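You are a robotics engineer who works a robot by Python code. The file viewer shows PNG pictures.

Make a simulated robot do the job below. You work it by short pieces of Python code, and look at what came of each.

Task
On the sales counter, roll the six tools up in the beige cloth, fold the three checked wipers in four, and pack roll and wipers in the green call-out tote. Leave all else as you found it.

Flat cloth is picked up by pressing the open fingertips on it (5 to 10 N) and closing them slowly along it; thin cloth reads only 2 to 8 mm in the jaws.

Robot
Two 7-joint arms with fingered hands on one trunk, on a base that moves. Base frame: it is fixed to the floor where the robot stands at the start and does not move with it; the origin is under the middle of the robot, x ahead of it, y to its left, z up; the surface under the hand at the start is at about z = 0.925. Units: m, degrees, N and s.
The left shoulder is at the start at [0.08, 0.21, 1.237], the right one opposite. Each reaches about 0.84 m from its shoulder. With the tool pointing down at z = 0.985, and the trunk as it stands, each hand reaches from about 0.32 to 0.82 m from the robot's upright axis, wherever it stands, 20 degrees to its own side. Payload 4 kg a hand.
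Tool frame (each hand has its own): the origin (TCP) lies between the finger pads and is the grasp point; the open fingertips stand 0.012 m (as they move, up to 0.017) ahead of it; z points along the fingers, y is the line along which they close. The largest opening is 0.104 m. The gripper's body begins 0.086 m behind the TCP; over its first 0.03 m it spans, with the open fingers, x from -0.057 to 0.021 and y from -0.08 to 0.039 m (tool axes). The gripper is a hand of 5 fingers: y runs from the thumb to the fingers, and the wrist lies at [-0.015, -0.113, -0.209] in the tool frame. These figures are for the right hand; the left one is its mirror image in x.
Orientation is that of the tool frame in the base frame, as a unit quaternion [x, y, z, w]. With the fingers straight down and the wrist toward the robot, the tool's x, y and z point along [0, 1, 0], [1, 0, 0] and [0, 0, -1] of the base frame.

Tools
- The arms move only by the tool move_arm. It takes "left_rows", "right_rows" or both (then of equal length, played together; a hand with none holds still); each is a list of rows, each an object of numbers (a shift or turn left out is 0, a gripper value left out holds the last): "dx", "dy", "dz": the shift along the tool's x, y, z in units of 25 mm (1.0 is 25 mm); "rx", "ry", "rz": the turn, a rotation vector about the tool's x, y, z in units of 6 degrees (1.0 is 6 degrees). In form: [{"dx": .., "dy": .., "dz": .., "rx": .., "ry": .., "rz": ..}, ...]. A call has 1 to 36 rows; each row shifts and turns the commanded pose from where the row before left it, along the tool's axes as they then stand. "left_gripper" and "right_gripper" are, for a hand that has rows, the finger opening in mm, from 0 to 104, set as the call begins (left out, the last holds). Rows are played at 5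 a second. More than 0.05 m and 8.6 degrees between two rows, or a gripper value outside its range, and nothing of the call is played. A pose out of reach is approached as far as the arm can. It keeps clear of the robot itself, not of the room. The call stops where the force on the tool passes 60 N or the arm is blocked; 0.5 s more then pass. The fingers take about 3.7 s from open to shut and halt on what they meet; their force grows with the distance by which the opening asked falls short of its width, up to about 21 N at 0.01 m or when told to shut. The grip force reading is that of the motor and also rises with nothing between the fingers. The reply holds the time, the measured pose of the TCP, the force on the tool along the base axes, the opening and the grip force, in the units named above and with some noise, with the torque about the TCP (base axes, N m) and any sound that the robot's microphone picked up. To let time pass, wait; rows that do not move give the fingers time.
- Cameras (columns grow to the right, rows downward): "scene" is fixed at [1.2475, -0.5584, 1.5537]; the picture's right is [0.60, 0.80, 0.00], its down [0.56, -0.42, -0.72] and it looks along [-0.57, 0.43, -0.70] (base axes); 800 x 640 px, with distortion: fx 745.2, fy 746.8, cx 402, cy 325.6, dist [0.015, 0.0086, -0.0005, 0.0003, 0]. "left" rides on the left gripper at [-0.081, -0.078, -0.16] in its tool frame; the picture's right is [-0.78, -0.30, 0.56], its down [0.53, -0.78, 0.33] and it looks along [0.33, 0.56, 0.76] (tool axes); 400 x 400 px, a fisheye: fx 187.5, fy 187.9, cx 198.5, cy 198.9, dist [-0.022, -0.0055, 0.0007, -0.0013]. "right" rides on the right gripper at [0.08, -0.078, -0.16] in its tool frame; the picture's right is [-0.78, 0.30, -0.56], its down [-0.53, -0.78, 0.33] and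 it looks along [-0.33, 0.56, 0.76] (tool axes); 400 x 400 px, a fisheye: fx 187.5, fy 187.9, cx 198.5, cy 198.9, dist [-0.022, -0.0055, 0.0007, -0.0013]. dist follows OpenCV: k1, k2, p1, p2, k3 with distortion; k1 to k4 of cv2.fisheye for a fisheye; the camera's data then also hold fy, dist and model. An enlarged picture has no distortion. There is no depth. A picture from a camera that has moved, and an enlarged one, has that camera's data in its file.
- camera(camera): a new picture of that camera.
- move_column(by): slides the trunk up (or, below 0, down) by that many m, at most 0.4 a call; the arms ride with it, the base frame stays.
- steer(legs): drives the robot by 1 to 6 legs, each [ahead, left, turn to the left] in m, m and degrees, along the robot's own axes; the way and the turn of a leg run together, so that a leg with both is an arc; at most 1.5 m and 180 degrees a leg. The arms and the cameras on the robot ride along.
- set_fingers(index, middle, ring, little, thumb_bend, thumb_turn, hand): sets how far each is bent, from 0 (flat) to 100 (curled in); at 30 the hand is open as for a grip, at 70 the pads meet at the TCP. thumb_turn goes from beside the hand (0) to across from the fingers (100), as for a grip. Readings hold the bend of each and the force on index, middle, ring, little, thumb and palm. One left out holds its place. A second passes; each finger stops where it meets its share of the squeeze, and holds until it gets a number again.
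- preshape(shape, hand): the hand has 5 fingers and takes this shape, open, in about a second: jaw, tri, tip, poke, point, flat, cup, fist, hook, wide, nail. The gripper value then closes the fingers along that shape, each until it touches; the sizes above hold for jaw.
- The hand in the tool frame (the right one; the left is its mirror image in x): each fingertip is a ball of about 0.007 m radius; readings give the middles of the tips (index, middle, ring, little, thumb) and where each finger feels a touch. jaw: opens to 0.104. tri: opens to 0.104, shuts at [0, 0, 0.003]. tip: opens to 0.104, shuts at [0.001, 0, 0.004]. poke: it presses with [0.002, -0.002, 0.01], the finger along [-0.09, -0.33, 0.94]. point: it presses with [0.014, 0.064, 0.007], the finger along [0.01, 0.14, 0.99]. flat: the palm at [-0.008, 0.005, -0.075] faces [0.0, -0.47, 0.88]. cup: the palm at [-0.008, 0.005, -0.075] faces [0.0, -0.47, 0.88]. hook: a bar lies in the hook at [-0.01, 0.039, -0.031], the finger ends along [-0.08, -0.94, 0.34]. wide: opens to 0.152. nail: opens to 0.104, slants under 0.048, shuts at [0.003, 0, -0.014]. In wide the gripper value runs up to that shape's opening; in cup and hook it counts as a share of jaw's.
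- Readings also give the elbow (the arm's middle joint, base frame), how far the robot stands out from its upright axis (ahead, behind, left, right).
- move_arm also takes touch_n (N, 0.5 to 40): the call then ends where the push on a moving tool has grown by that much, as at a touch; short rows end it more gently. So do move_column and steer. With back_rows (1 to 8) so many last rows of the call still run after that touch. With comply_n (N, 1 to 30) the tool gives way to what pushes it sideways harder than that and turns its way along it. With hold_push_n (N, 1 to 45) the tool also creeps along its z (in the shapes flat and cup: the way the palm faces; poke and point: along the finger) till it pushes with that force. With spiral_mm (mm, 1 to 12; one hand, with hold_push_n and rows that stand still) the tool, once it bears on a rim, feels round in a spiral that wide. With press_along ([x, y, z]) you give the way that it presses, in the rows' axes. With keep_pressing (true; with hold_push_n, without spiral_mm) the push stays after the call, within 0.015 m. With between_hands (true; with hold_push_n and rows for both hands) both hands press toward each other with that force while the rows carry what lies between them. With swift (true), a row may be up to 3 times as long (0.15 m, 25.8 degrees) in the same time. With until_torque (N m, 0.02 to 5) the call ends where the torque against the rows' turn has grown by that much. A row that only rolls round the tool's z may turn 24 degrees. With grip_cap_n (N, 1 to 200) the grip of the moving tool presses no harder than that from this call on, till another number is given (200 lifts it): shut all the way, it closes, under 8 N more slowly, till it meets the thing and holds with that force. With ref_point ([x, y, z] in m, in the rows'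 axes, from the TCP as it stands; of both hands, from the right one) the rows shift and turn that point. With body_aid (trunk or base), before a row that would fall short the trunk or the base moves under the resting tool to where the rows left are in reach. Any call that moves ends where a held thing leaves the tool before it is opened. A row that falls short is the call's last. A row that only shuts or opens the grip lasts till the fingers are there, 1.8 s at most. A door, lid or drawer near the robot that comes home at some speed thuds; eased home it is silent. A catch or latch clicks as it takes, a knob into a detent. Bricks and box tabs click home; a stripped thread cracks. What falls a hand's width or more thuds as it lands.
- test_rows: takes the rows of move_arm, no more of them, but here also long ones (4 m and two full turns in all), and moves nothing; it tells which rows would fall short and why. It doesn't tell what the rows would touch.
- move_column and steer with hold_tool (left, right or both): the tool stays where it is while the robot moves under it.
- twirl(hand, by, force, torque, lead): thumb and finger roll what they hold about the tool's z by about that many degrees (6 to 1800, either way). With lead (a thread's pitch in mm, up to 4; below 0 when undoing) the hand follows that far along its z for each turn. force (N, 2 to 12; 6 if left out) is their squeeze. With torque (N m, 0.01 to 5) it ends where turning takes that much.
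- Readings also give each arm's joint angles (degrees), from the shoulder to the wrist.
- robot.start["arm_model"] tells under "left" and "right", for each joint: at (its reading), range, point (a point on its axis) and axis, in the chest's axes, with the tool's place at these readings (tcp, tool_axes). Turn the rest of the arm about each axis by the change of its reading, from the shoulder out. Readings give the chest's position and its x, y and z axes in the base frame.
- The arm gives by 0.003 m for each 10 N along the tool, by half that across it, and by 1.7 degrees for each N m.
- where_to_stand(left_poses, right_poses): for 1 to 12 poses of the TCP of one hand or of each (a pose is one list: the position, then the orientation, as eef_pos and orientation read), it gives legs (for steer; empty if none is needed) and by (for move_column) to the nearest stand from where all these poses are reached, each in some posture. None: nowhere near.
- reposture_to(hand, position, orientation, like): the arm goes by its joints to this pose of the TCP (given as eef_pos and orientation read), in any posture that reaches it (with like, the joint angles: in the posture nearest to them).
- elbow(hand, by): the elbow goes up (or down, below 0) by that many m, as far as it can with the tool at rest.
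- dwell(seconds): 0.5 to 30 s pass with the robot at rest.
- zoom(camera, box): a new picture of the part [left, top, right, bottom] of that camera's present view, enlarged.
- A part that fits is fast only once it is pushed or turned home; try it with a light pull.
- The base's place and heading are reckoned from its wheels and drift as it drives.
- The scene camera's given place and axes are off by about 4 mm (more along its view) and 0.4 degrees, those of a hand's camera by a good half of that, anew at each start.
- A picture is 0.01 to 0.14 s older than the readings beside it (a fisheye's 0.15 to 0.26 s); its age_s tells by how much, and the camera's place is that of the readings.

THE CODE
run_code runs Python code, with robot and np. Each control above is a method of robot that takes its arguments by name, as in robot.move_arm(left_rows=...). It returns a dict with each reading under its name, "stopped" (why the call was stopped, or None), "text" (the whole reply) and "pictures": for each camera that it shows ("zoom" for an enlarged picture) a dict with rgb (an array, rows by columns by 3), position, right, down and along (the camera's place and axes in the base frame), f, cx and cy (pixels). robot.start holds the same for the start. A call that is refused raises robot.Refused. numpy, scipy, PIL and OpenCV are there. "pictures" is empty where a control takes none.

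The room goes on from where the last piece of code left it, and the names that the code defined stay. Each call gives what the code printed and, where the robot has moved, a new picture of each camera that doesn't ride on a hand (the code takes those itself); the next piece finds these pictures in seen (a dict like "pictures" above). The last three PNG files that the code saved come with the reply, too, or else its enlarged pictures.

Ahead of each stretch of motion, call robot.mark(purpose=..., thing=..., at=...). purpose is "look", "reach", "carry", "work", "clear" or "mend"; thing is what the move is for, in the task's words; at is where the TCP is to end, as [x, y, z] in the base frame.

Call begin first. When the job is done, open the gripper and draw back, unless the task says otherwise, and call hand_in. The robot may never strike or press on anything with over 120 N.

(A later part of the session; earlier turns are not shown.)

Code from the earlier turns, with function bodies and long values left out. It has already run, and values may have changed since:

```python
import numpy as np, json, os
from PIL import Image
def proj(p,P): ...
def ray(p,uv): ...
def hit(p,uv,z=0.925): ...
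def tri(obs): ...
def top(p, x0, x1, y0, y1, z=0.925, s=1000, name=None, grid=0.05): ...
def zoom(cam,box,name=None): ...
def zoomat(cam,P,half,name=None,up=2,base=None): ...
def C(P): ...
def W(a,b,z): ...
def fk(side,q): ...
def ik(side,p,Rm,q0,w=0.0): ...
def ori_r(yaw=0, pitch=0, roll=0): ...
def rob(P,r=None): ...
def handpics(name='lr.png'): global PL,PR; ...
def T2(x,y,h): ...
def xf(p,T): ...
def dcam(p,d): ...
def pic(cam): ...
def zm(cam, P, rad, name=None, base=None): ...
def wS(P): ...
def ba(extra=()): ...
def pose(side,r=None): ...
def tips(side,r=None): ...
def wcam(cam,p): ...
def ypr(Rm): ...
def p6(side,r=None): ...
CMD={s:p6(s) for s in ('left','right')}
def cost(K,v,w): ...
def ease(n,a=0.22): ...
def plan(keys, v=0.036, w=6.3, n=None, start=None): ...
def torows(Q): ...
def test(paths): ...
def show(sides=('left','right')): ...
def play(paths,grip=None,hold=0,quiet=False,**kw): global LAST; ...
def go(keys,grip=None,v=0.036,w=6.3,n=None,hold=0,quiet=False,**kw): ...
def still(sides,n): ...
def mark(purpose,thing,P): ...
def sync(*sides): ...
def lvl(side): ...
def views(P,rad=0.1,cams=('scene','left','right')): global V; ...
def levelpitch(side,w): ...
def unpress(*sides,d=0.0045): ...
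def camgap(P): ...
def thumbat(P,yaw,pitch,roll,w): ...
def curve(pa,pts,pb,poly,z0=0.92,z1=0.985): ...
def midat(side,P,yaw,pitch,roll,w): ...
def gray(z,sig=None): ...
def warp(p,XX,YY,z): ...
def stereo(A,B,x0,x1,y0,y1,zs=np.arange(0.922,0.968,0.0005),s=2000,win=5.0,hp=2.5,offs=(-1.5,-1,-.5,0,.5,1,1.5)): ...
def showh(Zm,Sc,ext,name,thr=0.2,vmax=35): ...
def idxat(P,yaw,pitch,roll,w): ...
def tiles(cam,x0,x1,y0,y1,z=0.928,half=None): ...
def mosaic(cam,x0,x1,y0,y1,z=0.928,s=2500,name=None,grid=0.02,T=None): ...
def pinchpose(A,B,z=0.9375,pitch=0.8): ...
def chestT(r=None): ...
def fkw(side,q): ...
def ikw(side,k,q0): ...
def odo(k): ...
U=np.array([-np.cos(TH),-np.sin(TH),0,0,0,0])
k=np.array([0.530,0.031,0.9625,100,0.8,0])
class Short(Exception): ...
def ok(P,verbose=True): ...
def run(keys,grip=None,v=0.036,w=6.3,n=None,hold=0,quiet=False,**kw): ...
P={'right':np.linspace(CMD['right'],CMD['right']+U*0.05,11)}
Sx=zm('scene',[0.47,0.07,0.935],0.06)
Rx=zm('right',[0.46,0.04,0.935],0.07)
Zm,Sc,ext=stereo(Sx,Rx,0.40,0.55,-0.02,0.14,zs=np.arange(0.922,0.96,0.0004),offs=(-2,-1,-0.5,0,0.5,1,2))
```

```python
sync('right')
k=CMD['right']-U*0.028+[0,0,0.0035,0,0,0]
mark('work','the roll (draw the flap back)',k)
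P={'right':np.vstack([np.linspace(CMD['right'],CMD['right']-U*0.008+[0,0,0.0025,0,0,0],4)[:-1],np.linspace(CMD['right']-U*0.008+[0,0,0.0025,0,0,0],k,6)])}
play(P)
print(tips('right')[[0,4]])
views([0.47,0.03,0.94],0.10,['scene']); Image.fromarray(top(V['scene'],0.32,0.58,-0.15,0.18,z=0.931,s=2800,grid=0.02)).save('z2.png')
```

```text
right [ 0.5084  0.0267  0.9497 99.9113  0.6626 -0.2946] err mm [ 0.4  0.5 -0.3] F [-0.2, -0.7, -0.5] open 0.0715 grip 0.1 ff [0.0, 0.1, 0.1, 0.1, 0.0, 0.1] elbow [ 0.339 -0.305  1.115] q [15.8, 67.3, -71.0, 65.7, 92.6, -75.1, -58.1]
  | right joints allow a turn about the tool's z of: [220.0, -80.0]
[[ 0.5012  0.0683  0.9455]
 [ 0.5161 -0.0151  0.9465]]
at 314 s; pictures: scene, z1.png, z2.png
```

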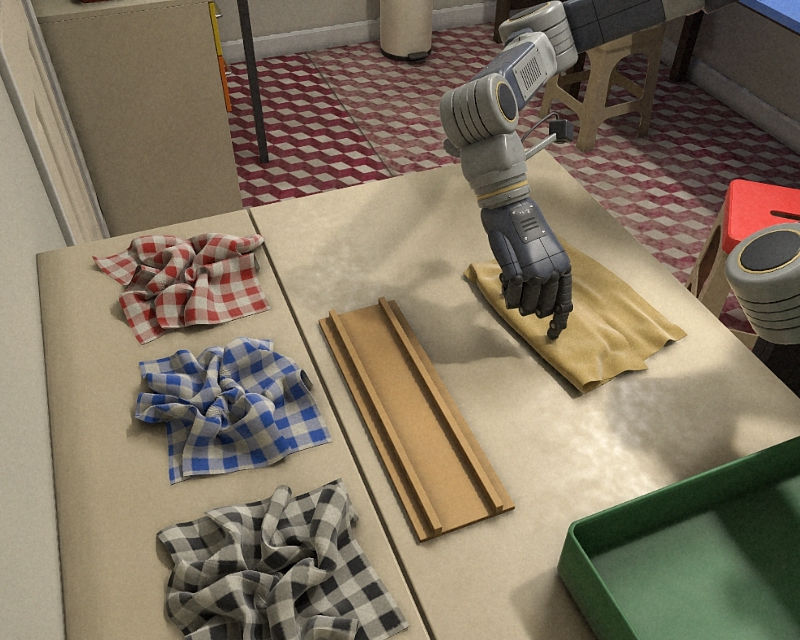

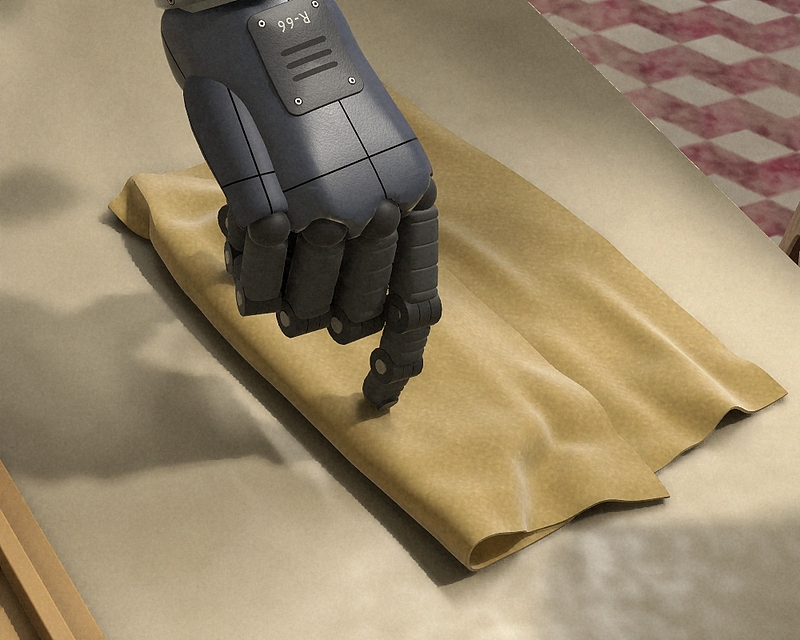

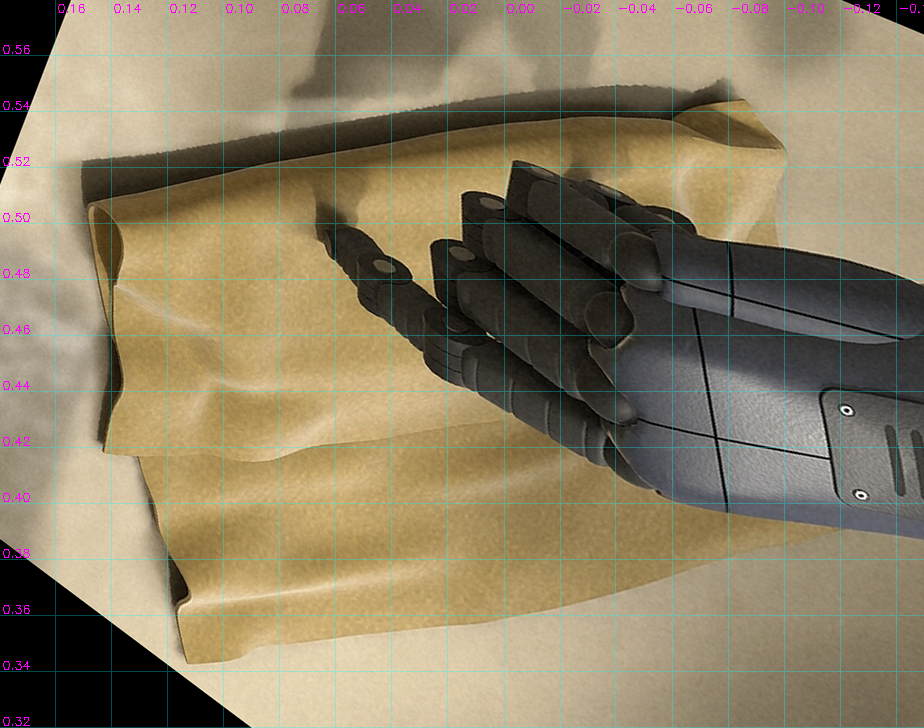

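```python
k=np.array([0.467,0.019,0.9505,100,0.7,0])
mark('work','the roll (draw the flap back)',k-U*0.06)
run({'right':[CMD['right']+[-0.006,-0.001,0.008,0,0,0],k+[0.004,0,0.008,0,0,0],k]},v=0.02,quiet=True)
P={'right':np.vstack([[k]*3,np.linspace(k,k-U*0.045,13)])}
play(P,hold_push_n=2.5)
print(tips('right')[[0,4]])
views([0.47,0.03,0.94],0.10,['scene']); Image.fromarray(top(V['scene'],0.32,0.58,-0.15,0.18,z=0.931,s=2800,grid=0.02)).save('z2.png');b=zm('right',[0.47,0.02,0.94],0.07,'z3.png')
```

```text
right [ 0.5114  0.0277  0.9463 99.8313  0.64    0.1916] err mm [ 0.2  0.5 -4.2] F [0.9, 1.5, 4.3] open 0.0715 grip 0.0 ff [0.1, 0.0, 0.0, 0.0, 0.1, 0.0] elbow [ 0.34  -0.301  1.115] q [14.9, 67.2, -70.6, 63.8, 92.7, -75.3, -59.0]
  | right joints allow a turn about the tool's z of: [220.0, -70.0]
[[ 0.5042  0.0693  0.9421]
 [ 0.5191 -0.0141  0.9431]]
at 318 s; pictures: scene, z1.png, z2.png, z3.png
```

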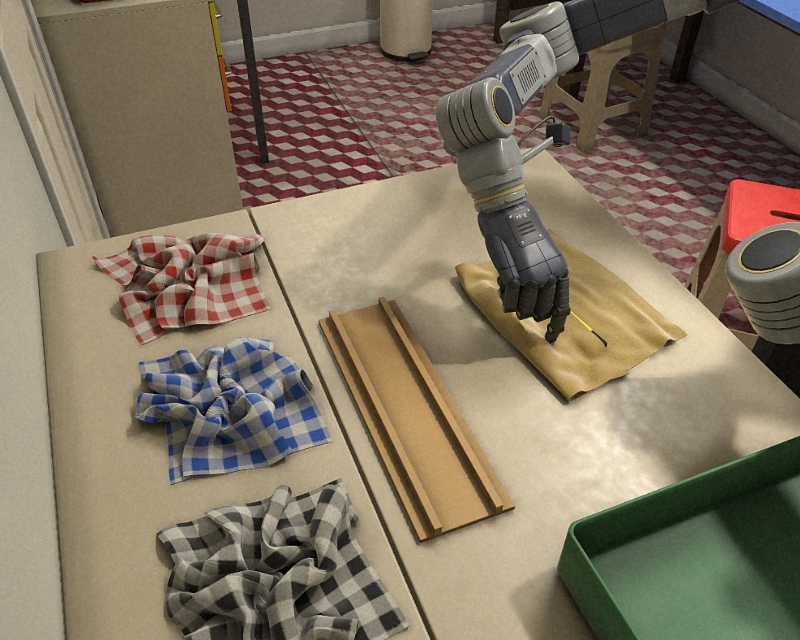

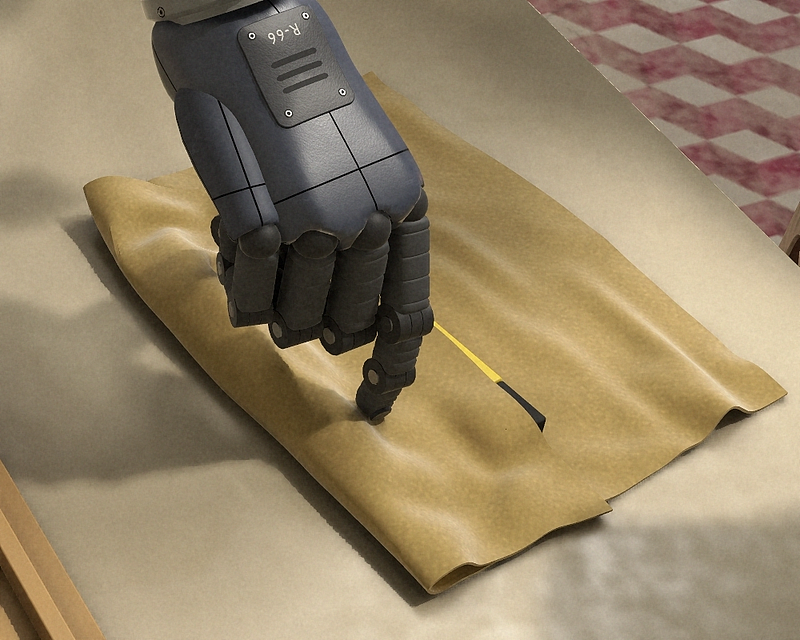

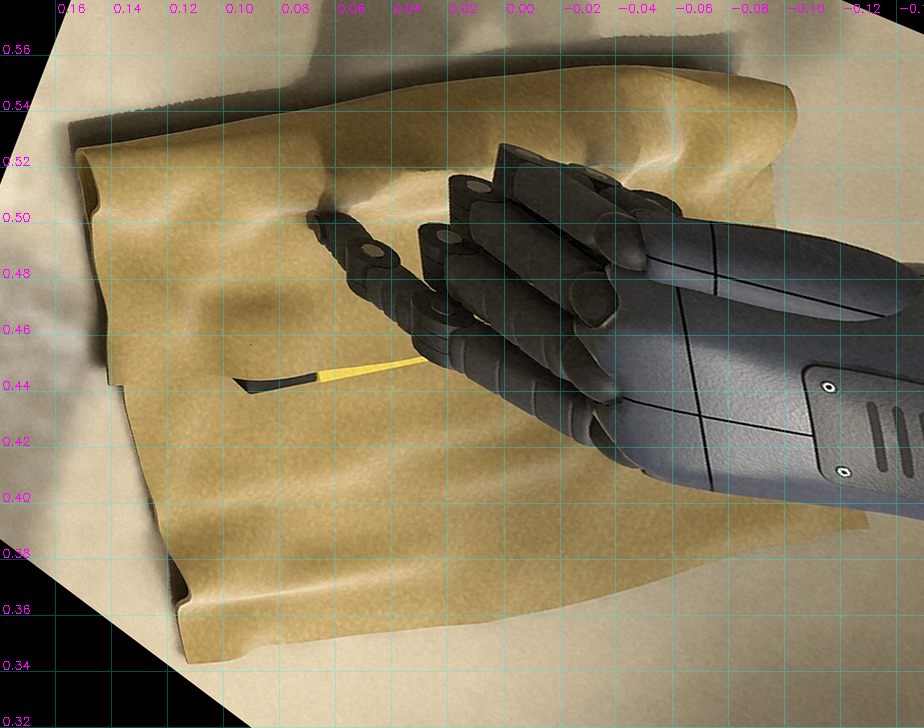

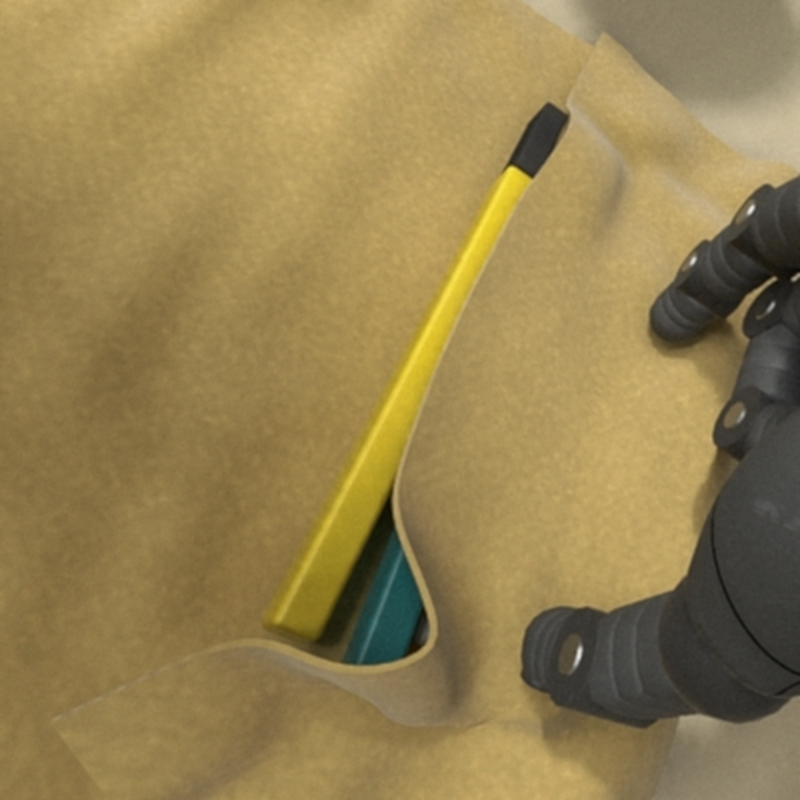

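```python
print('flap R corner',hit(b,(52,720),0.931),'yellow R',hit(b,(285,625),0.937))
mosaic('right',0.32,0.58,-0.15,0.18,name='z2.png',s=2800,z=0.929);
```

```text
flap R corner [ 0.454 -0.065  0.931] yellow R [ 0.473  -0.0371  0.937 ]
at 318 s; pictures: z2.png
```

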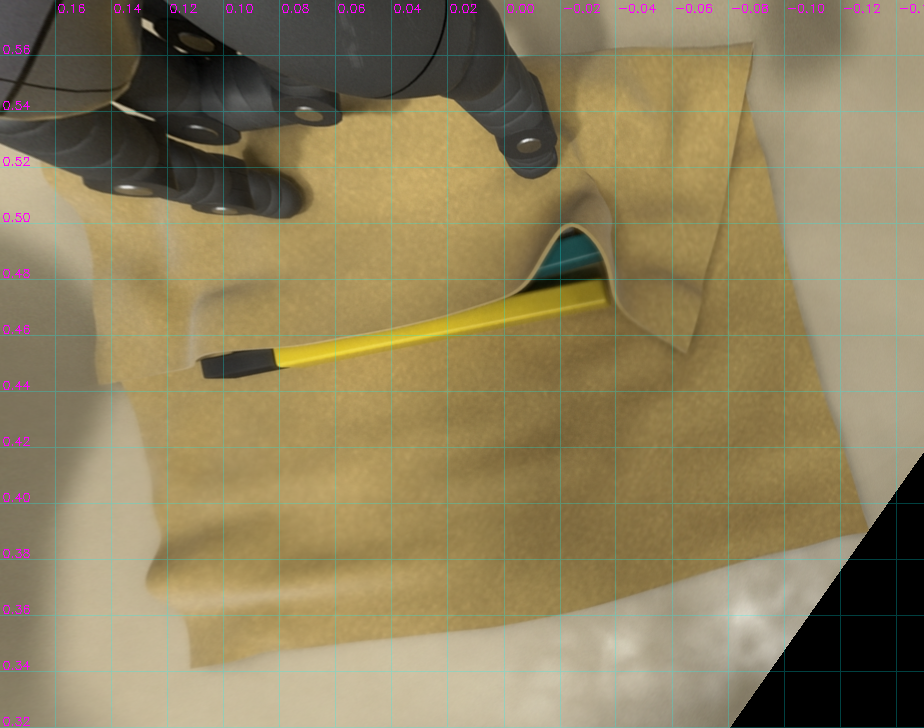

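```python
unpress('right',d=0.001)
pl=pinchpose([0.414,0.088],[0.3545,0.083],z=0.939); pr=pinchpose([0.447,-0.081],[0.3905,-0.101],z=0.9385); print(pl,pr)
Nn=np.array([np.cos(np.radians(11.5)),np.sin(np.radians(11.5)),0,0,0,0]); UP=np.array([0,0,1,0,0,0.])
PA=plan({'left':[[0.43,0.30,1.05,8,10,0],pl+UP*0.04+[0.01,0.02,0,0,0,0],pl],'right':[CMD['right']+UP*0.025,pr+UP*0.04+[0.02,-0.015,0,10,0,0],pr]}); print(len(PA['left']),camgap(PA).min())
def over(p,sg):
    b=p+Nn*0.023
    return [b,b+Nn*0.03+UP*0.04+[0,0,0,0,-3,-2*sg],b+Nn*0.085+UP*0.085+[0,0,0,0,-8,-5*sg],b+Nn*0.125+UP*0.07+[0,0,0,0,-12,-7*sg],b+Nn*0.152+UP*0.02+[0,0,0,0,-15,-9*sg]]
Q={'left':np.vstack([PA['left'],over(pl,1)]),'right':np.vstack([PA['right'],over(pr,-1)])}; print(camgap(Q)[-6:]); print(ok(Q))
```

```text
[0.3842 0.0855 0.939  4.8035 0.8    0.    ] [ 0.4188 -0.091   0.9385 19.4931  0.8     0.    ]
23 0.041
[0.041 0.041 0.05  0.063 0.071 0.08 ]
True
at 318 s; pictures: scene
```

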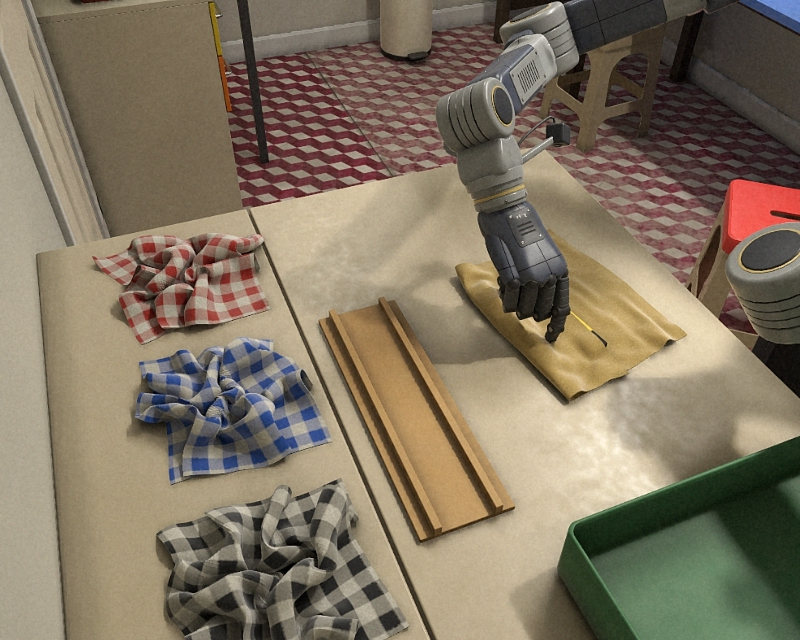

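```python
pl[5]=-3; pr[5]=3
PA=plan({'left':[[0.43,0.30,1.05,8,10,0],pl+UP*0.04+[0.01,0.02,0,0,0,0],pl],'right':[CMD['right']+UP*0.025,pr+UP*0.04+[0.02,-0.015,0,10,0,0],pr]})
mark('reach','the beige cloth (its tail)',pl)
play({s:q[:6] for s,q in PA.items()},quiet=True)
play({s:q[5:] for s,q in PA.items()},grip={'left':46,'right':46})
print(tips('left')[[0,4]],tips('right')[[0,4]])
a=zm('left',pl[:3]-[0,0,0.008],0.05,'z1.png'); b=zm('right',pr[:3]-[0,0,0.008],0.05,'z2.png')
```

```text
left [ 0.3858  0.0856  0.9387  4.9172  1.1775 -2.8858] err mm [ 1.6  0.1 -0.3] F [0.5, 0.8, 0.0] open 0.0438 grip 0.1 ff [0.0, 0.1, 0.0, 0.0, 0.0, 0.0] elbow [0.028 0.105 0.96 ] q [-107.0, 22.5, 87.6, 127.0, -30.4, -86.4, 8.2]
right [ 0.4196 -0.0922  0.9385 19.6534  1.0573  3.5127] err mm [ 0.8 -1.2  0. ] F [0.2, -0.4, 0.8] open 0.0458 grip 0.1 ff [0.0, 0.0, 0.1, 0.0, 0.0, 0.0] elbow [ 0.189 -0.407  1.036] q [55.4, 47.7, -92.1, 121.1, 29.7, -77.2, 39.9]
  | left joints allow a turn about the tool's z of: [70.0, -200.0]
  | right joints allow a turn about the tool's z of: [50.0, -220.0]
[[0.4161 0.087  0.9348]
 [0.3548 0.0834 0.9356]] [[ 0.448  -0.0828  0.9345]
 [ 0.3907 -0.1032  0.9354]]
at 324 s; pictures: scene, z1.png, z2.png
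```

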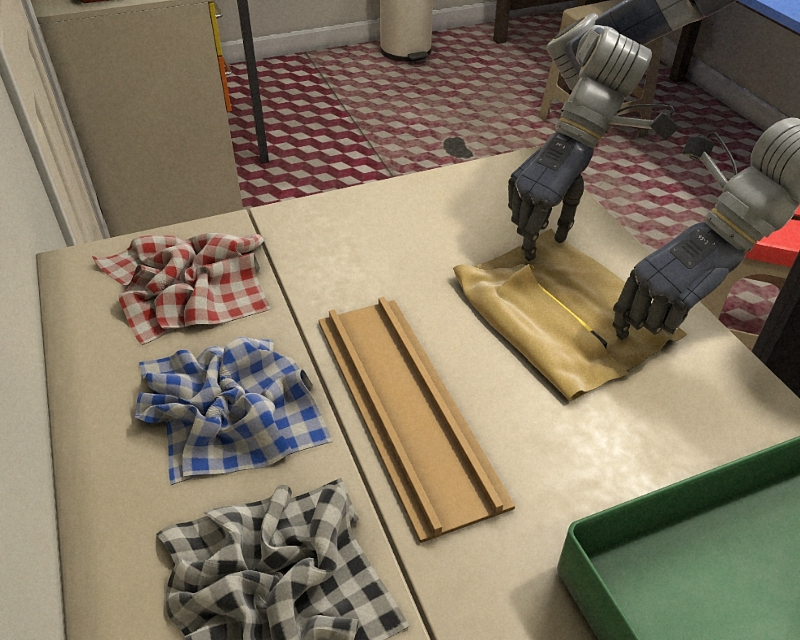

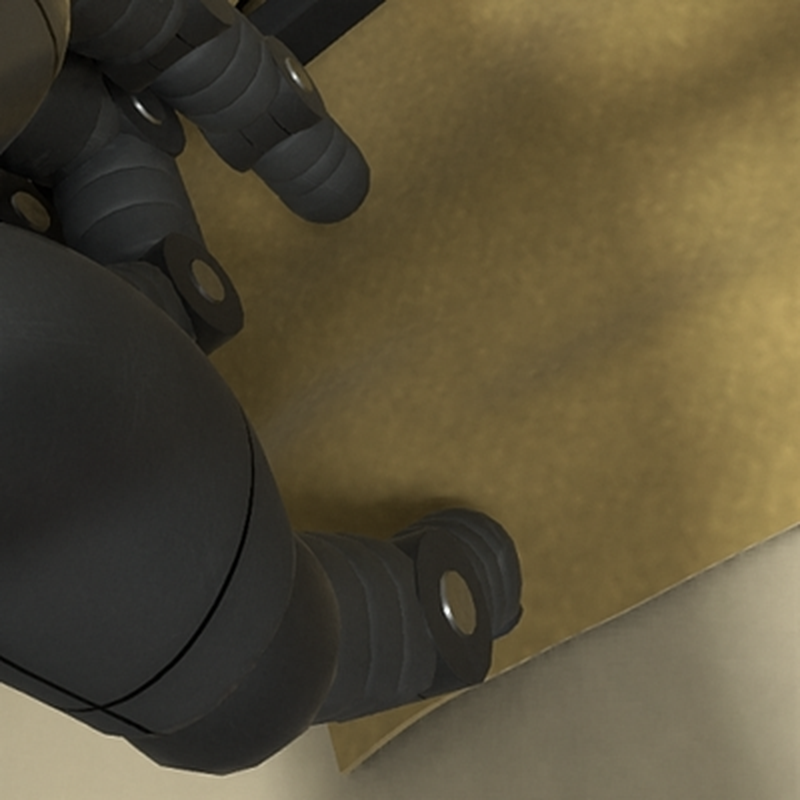

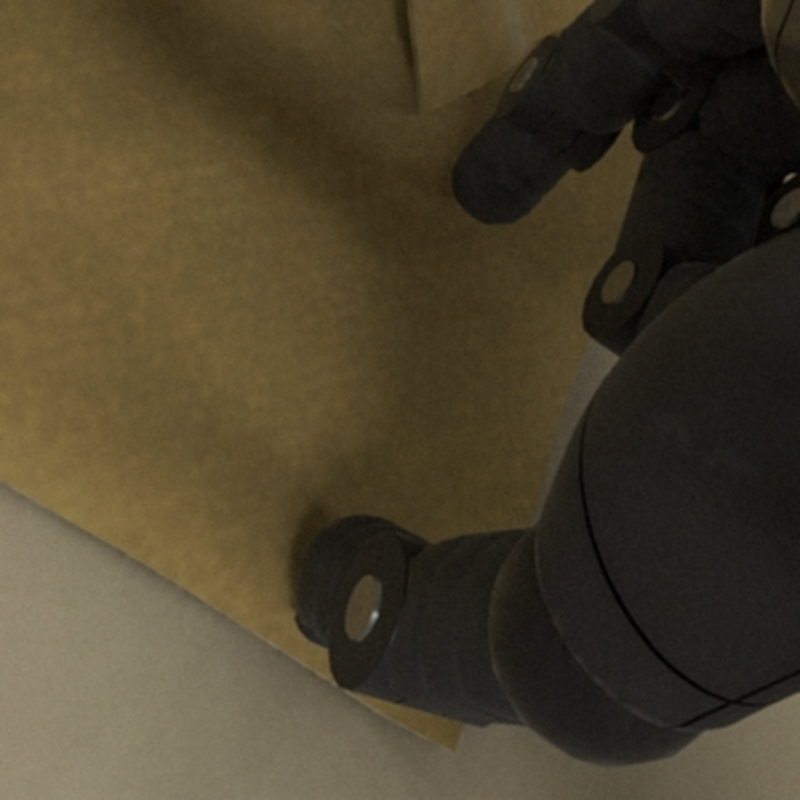

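```python
sync('left','right')
mark('work','the beige cloth (pinch its tail)',CMD['left']+Nn*0.023)
play(still(['left','right'],4),hold_push_n=8,quiet=True)
sync('left','right')
P={s:np.linspace(CMD[s],CMD[s]+Nn*0.021,9) for s in ('left','right')}
play(P,grip={'left':0,'right':0},hold=3,hold_push_n=8,grip_cap_n=10)
print(tips('left')[[0,4]],tips('right')[[0,4]])
a=zm('left',[0.41,0.07,0.935],0.055,'z1.png'); b=zm('right',[0.44,-0.07,0.935],0.055,'z2.png')
```

```text
left [ 0.4042  0.0886  0.9379  4.9184  1.0939 -3.2381] err mm [-0.7 -0.3  0.1] F [-1.9, 2.4, 8.5] open 0.0 grip 9.9 ff [0.1, 0.0, 0.0, 0.0, 1.0, 0.0] elbow [0.053 0.116 0.952] q [-94.9, 19.1, 77.1, 123.9, -26.4, -87.9, 9.4]
right [ 0.4396 -0.0881  0.9376 19.8834  1.0595  3.3959] err mm [-0.2  0.1  0.6] F [-0.1, 0.0, 7.6] open 0.0 grip 10.5 ff [0.1, 0.1, 0.1, 0.1, 0.0, 0.0] elbow [ 0.204 -0.401  1.039] q [51.4, 48.7, -88.7, 116.5, 31.2, -75.9, 38.7]
  | left_touch: [-, -, -, -, [-0.0026, -0.0146, 0.0133]]
  | left joints allow a turn about the tool's z of: [70.0, -190.0]
  | right joints allow a turn about the tool's z of: [50.0, -210.0]
[[0.4073 0.0826 0.9338]
 [0.3919 0.0871 0.9333]] [[ 0.4391 -0.0858  0.9347]
 [ 0.4263 -0.0927  0.9339]]
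at 328 s; pictures: scene, z1.png, z2.png
```

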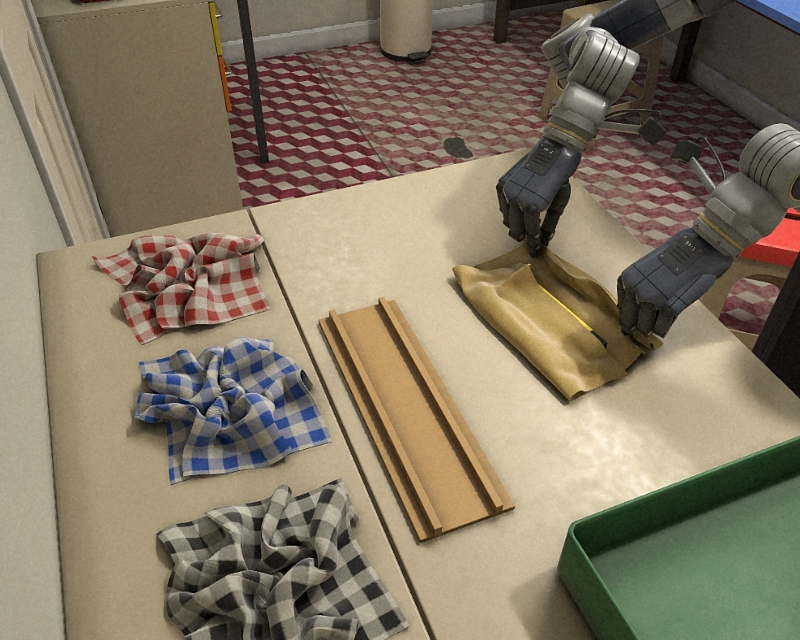

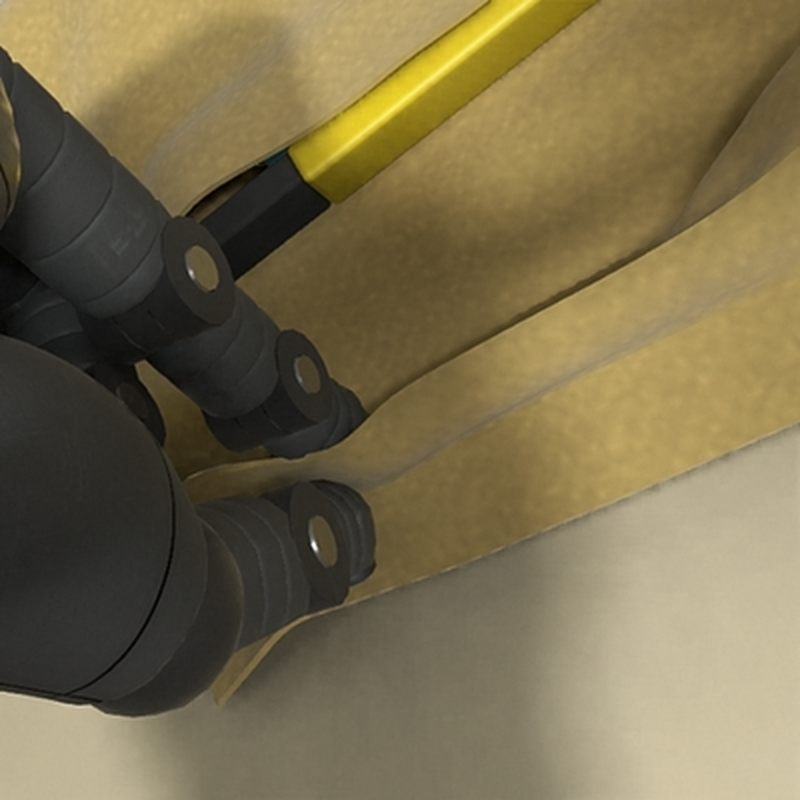

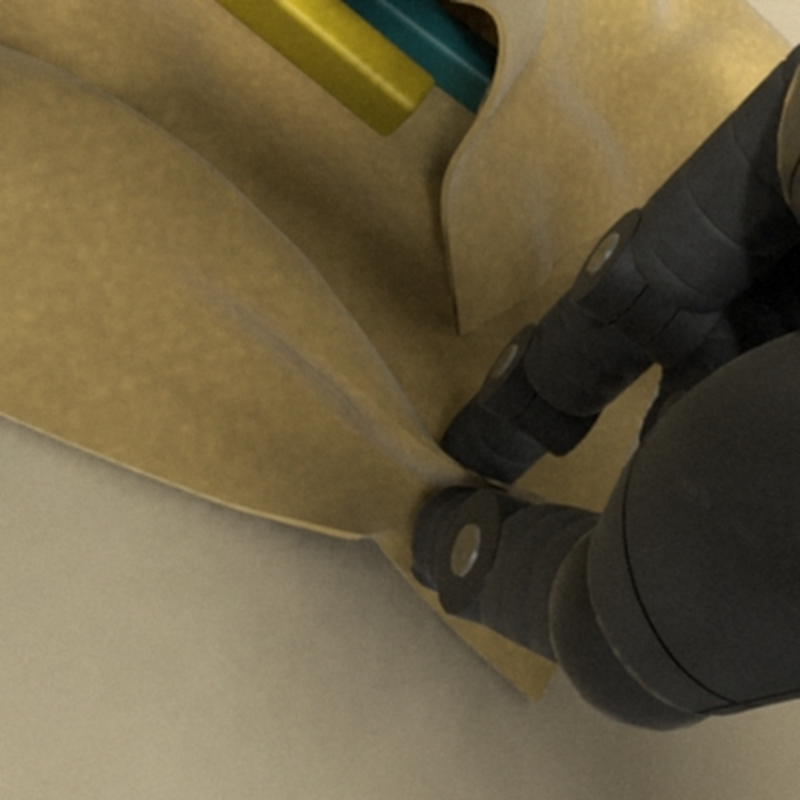

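```python
unpress('left','right',d=0.0025)
BL,BR=CMD['left'].copy(),CMD['right'].copy()
def at(b,sg,dn,dz,pitch,roll): return np.r_[(b+Nn*dn+UP*dz)[:4],pitch,-roll*sg]
KS=[(0.012,0.028,0,3),(0.042,0.058,-3,4),(0.078,0.088,-6,5)]
mark('work','the beige cloth (wrap its tail over the tools)',at(BL,1,*KS[-1]))
run({'left':[at(BL,1,*k) for k in KS],'right':[at(BR,-1,*k) for k in KS]},v=0.013)
views([0.51,0.03,0.95],0.10,['scene']); Image.fromarray(top(V['scene'],0.42,0.62,-0.15,0.18,z=0.933,s=2800,grid=0.02)).save('z2.png'); E=zm('scene',[0.50,0.14,0.945],0.045,'z3.png')
```

```text
left [ 0.4819  0.1035  1.0217  4.6031 -6.1126 -4.9407] err mm [ 1.3 -0.7 -1.7] F [-0.1, 0.8, 0.2] open 0.0 grip 9.1 ff [0.0, 0.1, 0.0, 0.1, 0.0, 0.0] elbow [0.194 0.008 1.043] q [-56.1, 52.0, 55.0, 109.2, -40.2, -101.1, -14.8]
right [ 0.5167 -0.072   1.0217 19.7175 -6.2446  4.6175] err mm [ 0.6  0.6 -1.4] F [1.5, 0.5, 0.3] open 0.0 grip 10.0 ff [0.0, 0.0, 0.0, 0.0, 0.0, 0.0] elbow [ 0.305 -0.367  1.112] q [30.6, 66.9, -66.7, 96.8, 52.8, -86.5, 35.7]
  | left joints allow a turn about the tool's z of: [170.0, -170.0]
  | right joints allow a turn about the tool's z of: [140.0, -120.0]
at 333 s; pictures: scene, z1.png, z2.png, z3.png
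```

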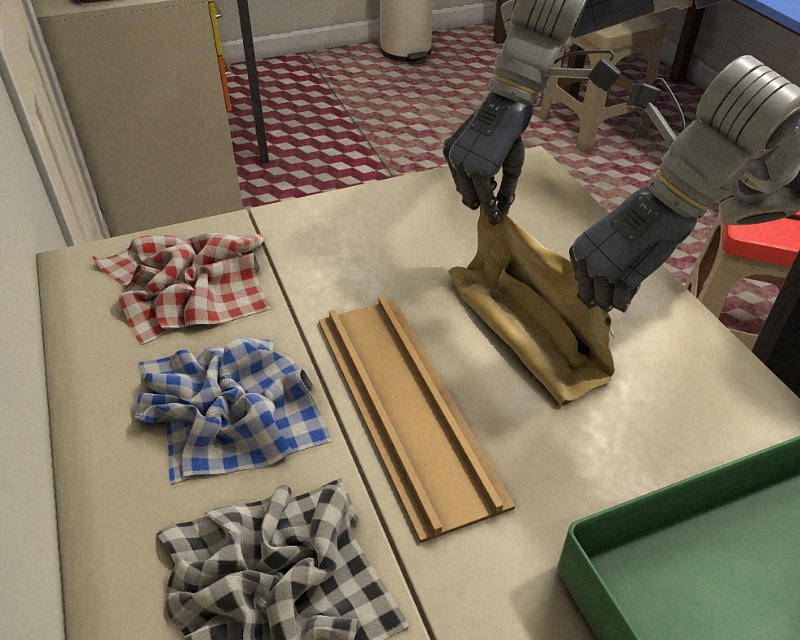

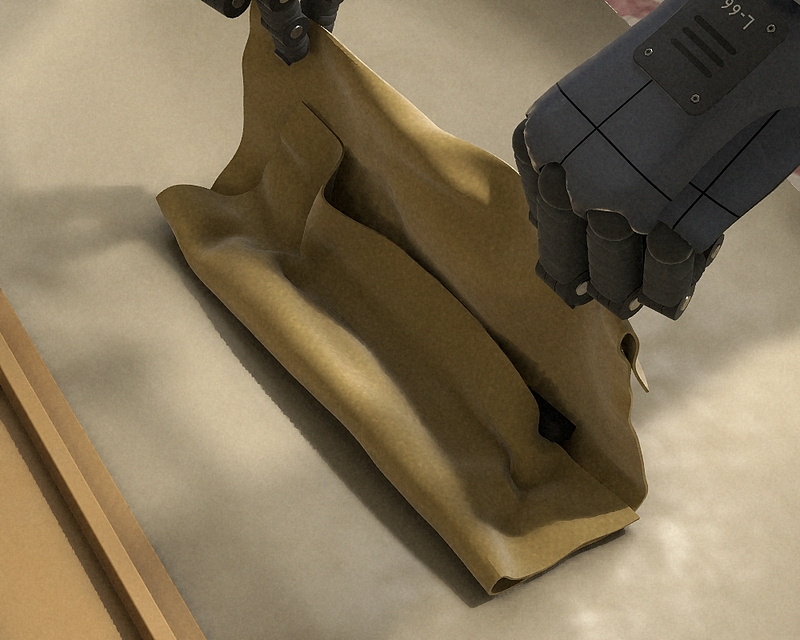

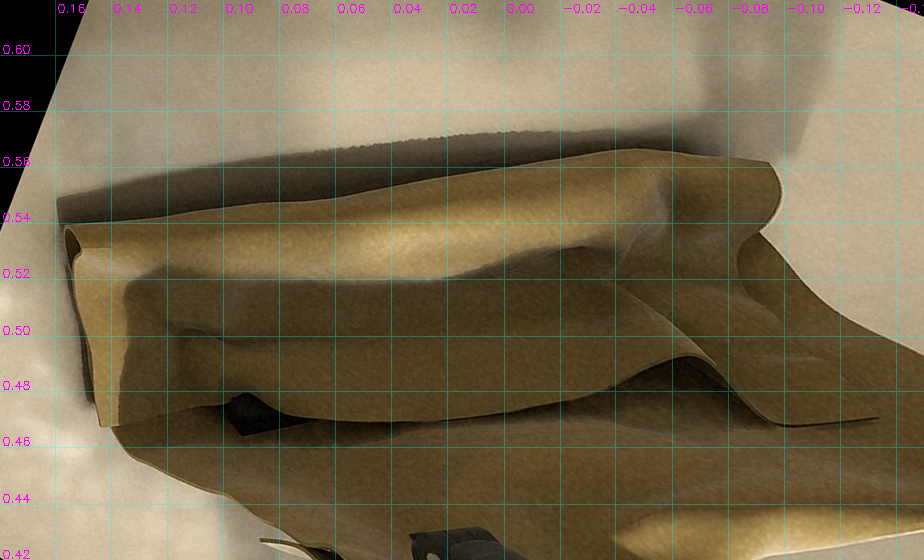

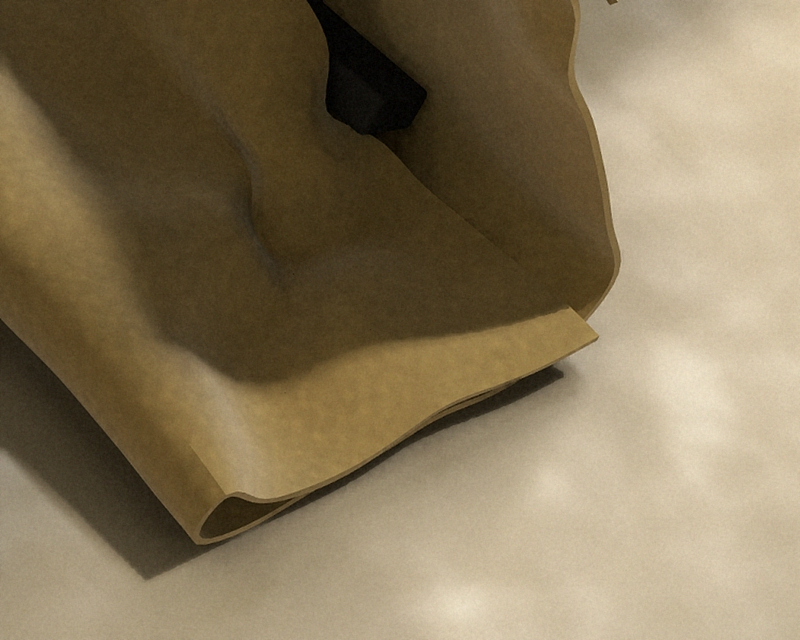

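```python
KS=[(0.108,0.113,-8,6)]
run({'left':[at(BL,1,*k)+UP*0.003 for k in KS],'right':[at(BR,-1,*k) for k in KS]},n=6)
views([0.53,0.03,0.95],0.10,['scene']); Image.fromarray(top(V['scene'],0.42,0.62,-0.15,0.18,z=0.933,s=2800,grid=0.02)).save('z2.png'); a=zm('left',[0.50,0.03,0.95],0.08,'z3.png')
```

```text
left [ 0.5115  0.1093  1.0494  4.8231 -7.9242 -5.4424] err mm [ 1.5 -0.9 -2. ] F [0.6, 2.8, -1.6] open 0.0 grip 9.7 ff [0.0, 0.0, 0.1, 0.0, 0.0, 0.0] elbow [0.234 0.005 1.078] q [-49.3, 60.2, 52.2, 101.3, -43.8, -102.8, -16.5]
right [ 0.5455 -0.066   1.0473 19.7753 -8.2744  5.7472] err mm [ 0.1  0.6 -0.8] F [-1.8, 0.9, -1.0] open 0.0 grip 10.1 ff [0.1, 0.0, 0.0, 0.0, 0.0, 0.0] elbow [ 0.327 -0.35   1.136] q [25.5, 72.0, -62.4, 87.1, 57.5, -87.9, 32.4]
  | left joints allow a turn about the tool's z of: [140.0, -120.0]
  | right joints allow a turn about the tool's z of: [120.0, -110.0]
at 339 s; pictures: scene, z1.png, z2.png, z3.png
```

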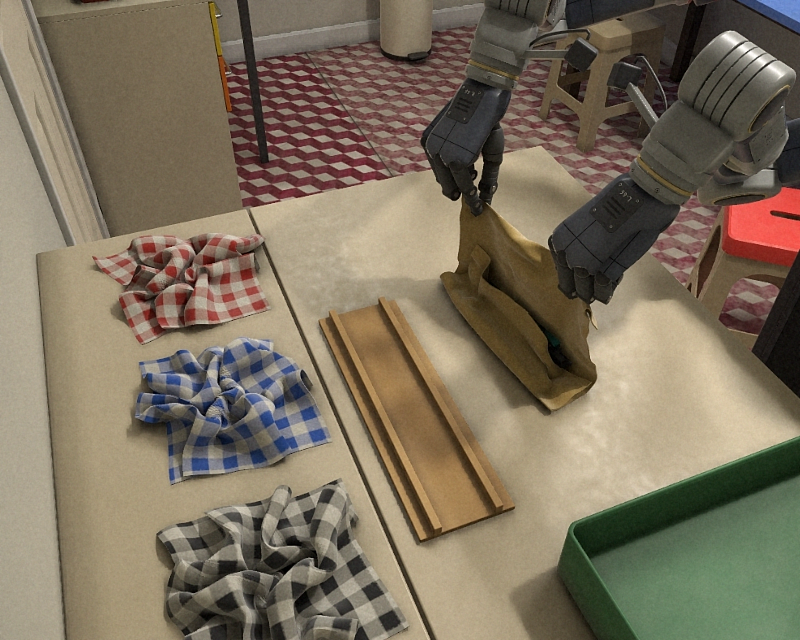

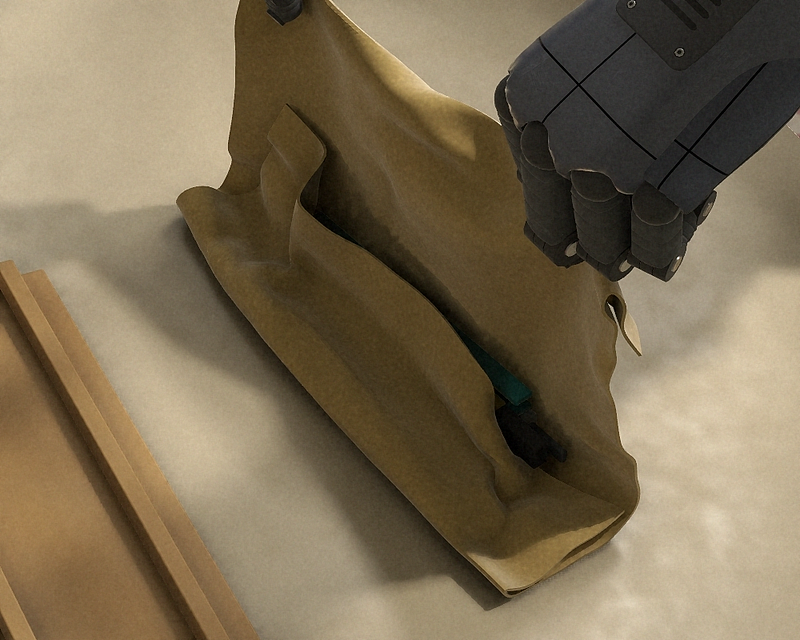

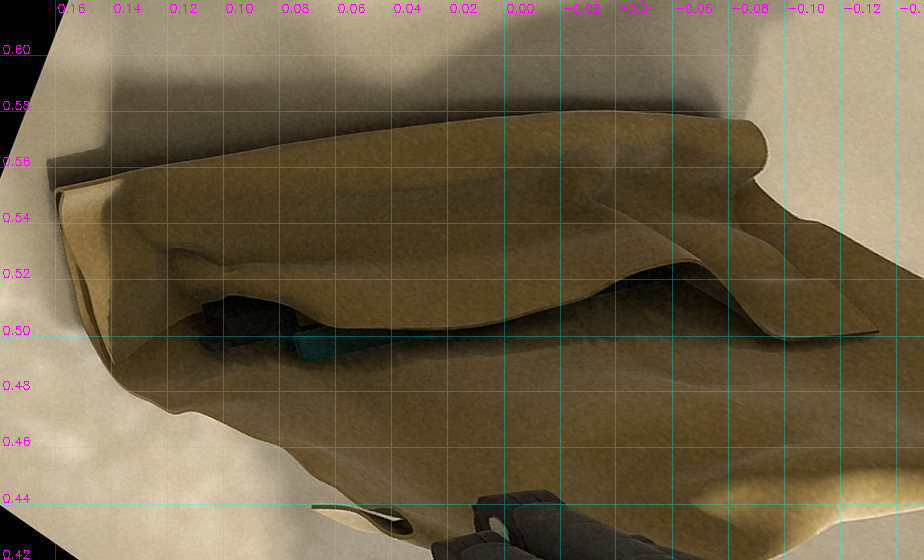

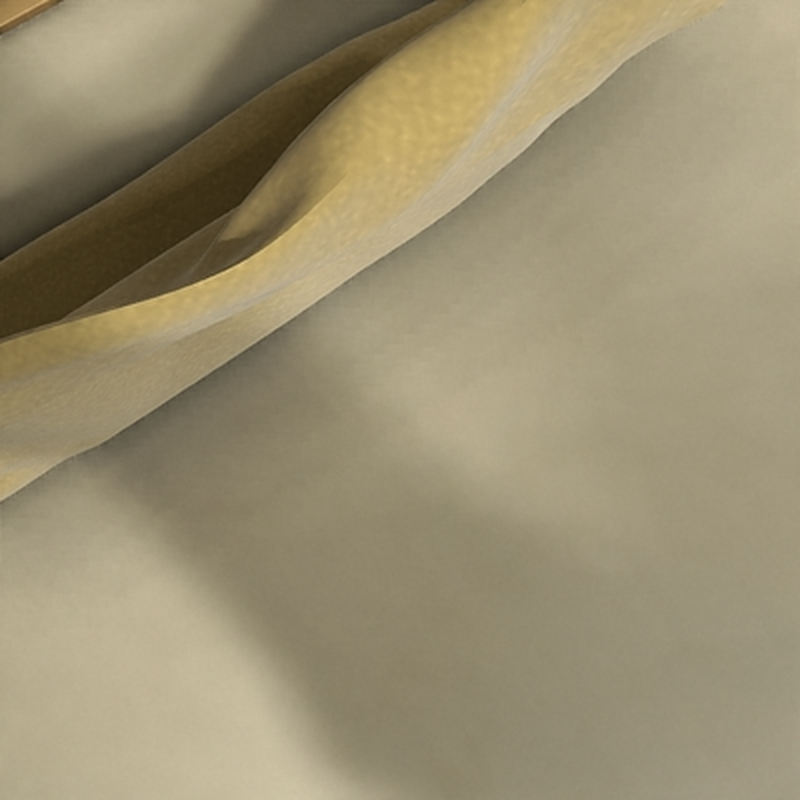

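```python
KS=[(0.143,0.098,-10,7),(0.172,0.066,-13,8),(0.182,0.030,-15,9)]
mark('work','the beige cloth (wrap its tail over the tools)',at(BL,1,*KS[-1]))
run({'left':[at(BL,1,*k)+UP*0.002 for k in KS],'right':[at(BR,-1,*k)-Nn*0.003 for k in KS]},v=0.015)
views([0.56,0.035,0.945],0.10,['scene']); a=zm('left',[0.55,0.08,0.945],0.075,'z2.png'); b=zm('right',[0.57,-0.02,0.945],0.075,'z3.png')
```

```text
left [  0.5841   0.1251   0.9658   5.1343 -14.9703  -8.7402] err mm [ 1.6  0.1 -1.6] F [-0.3, 2.0, 0.0] open 0.0 grip 9.7 ff [0.1, 0.0, 0.0, 0.0, 0.0, 0.0] elbow [0.273 0.038 1.081] q [-37.6, 60.6, 58.3, 77.5, -38.2, -90.7, -12.9]
right [  0.6163  -0.0518   0.9641  19.3718 -14.7889   8.7753] err mm [ 1.2  0.6 -1. ] F [-1.0, -1.0, 0.2] open 0.0 grip 10.4 ff [0.0, 0.1, 0.1, 0.0, 0.0, 0.0] elbow [ 0.345 -0.299  1.127] q [14.4, 70.3, -62.9, 58.0, 59.0, -77.0, 20.2]
  | left joints allow a turn about the tool's z of: [100.0, -100.0]
  | right joints allow a turn about the tool's z of: [80.0, -60.0]
at 343 s; pictures: scene, z1.png, z2.png, z3.png
```

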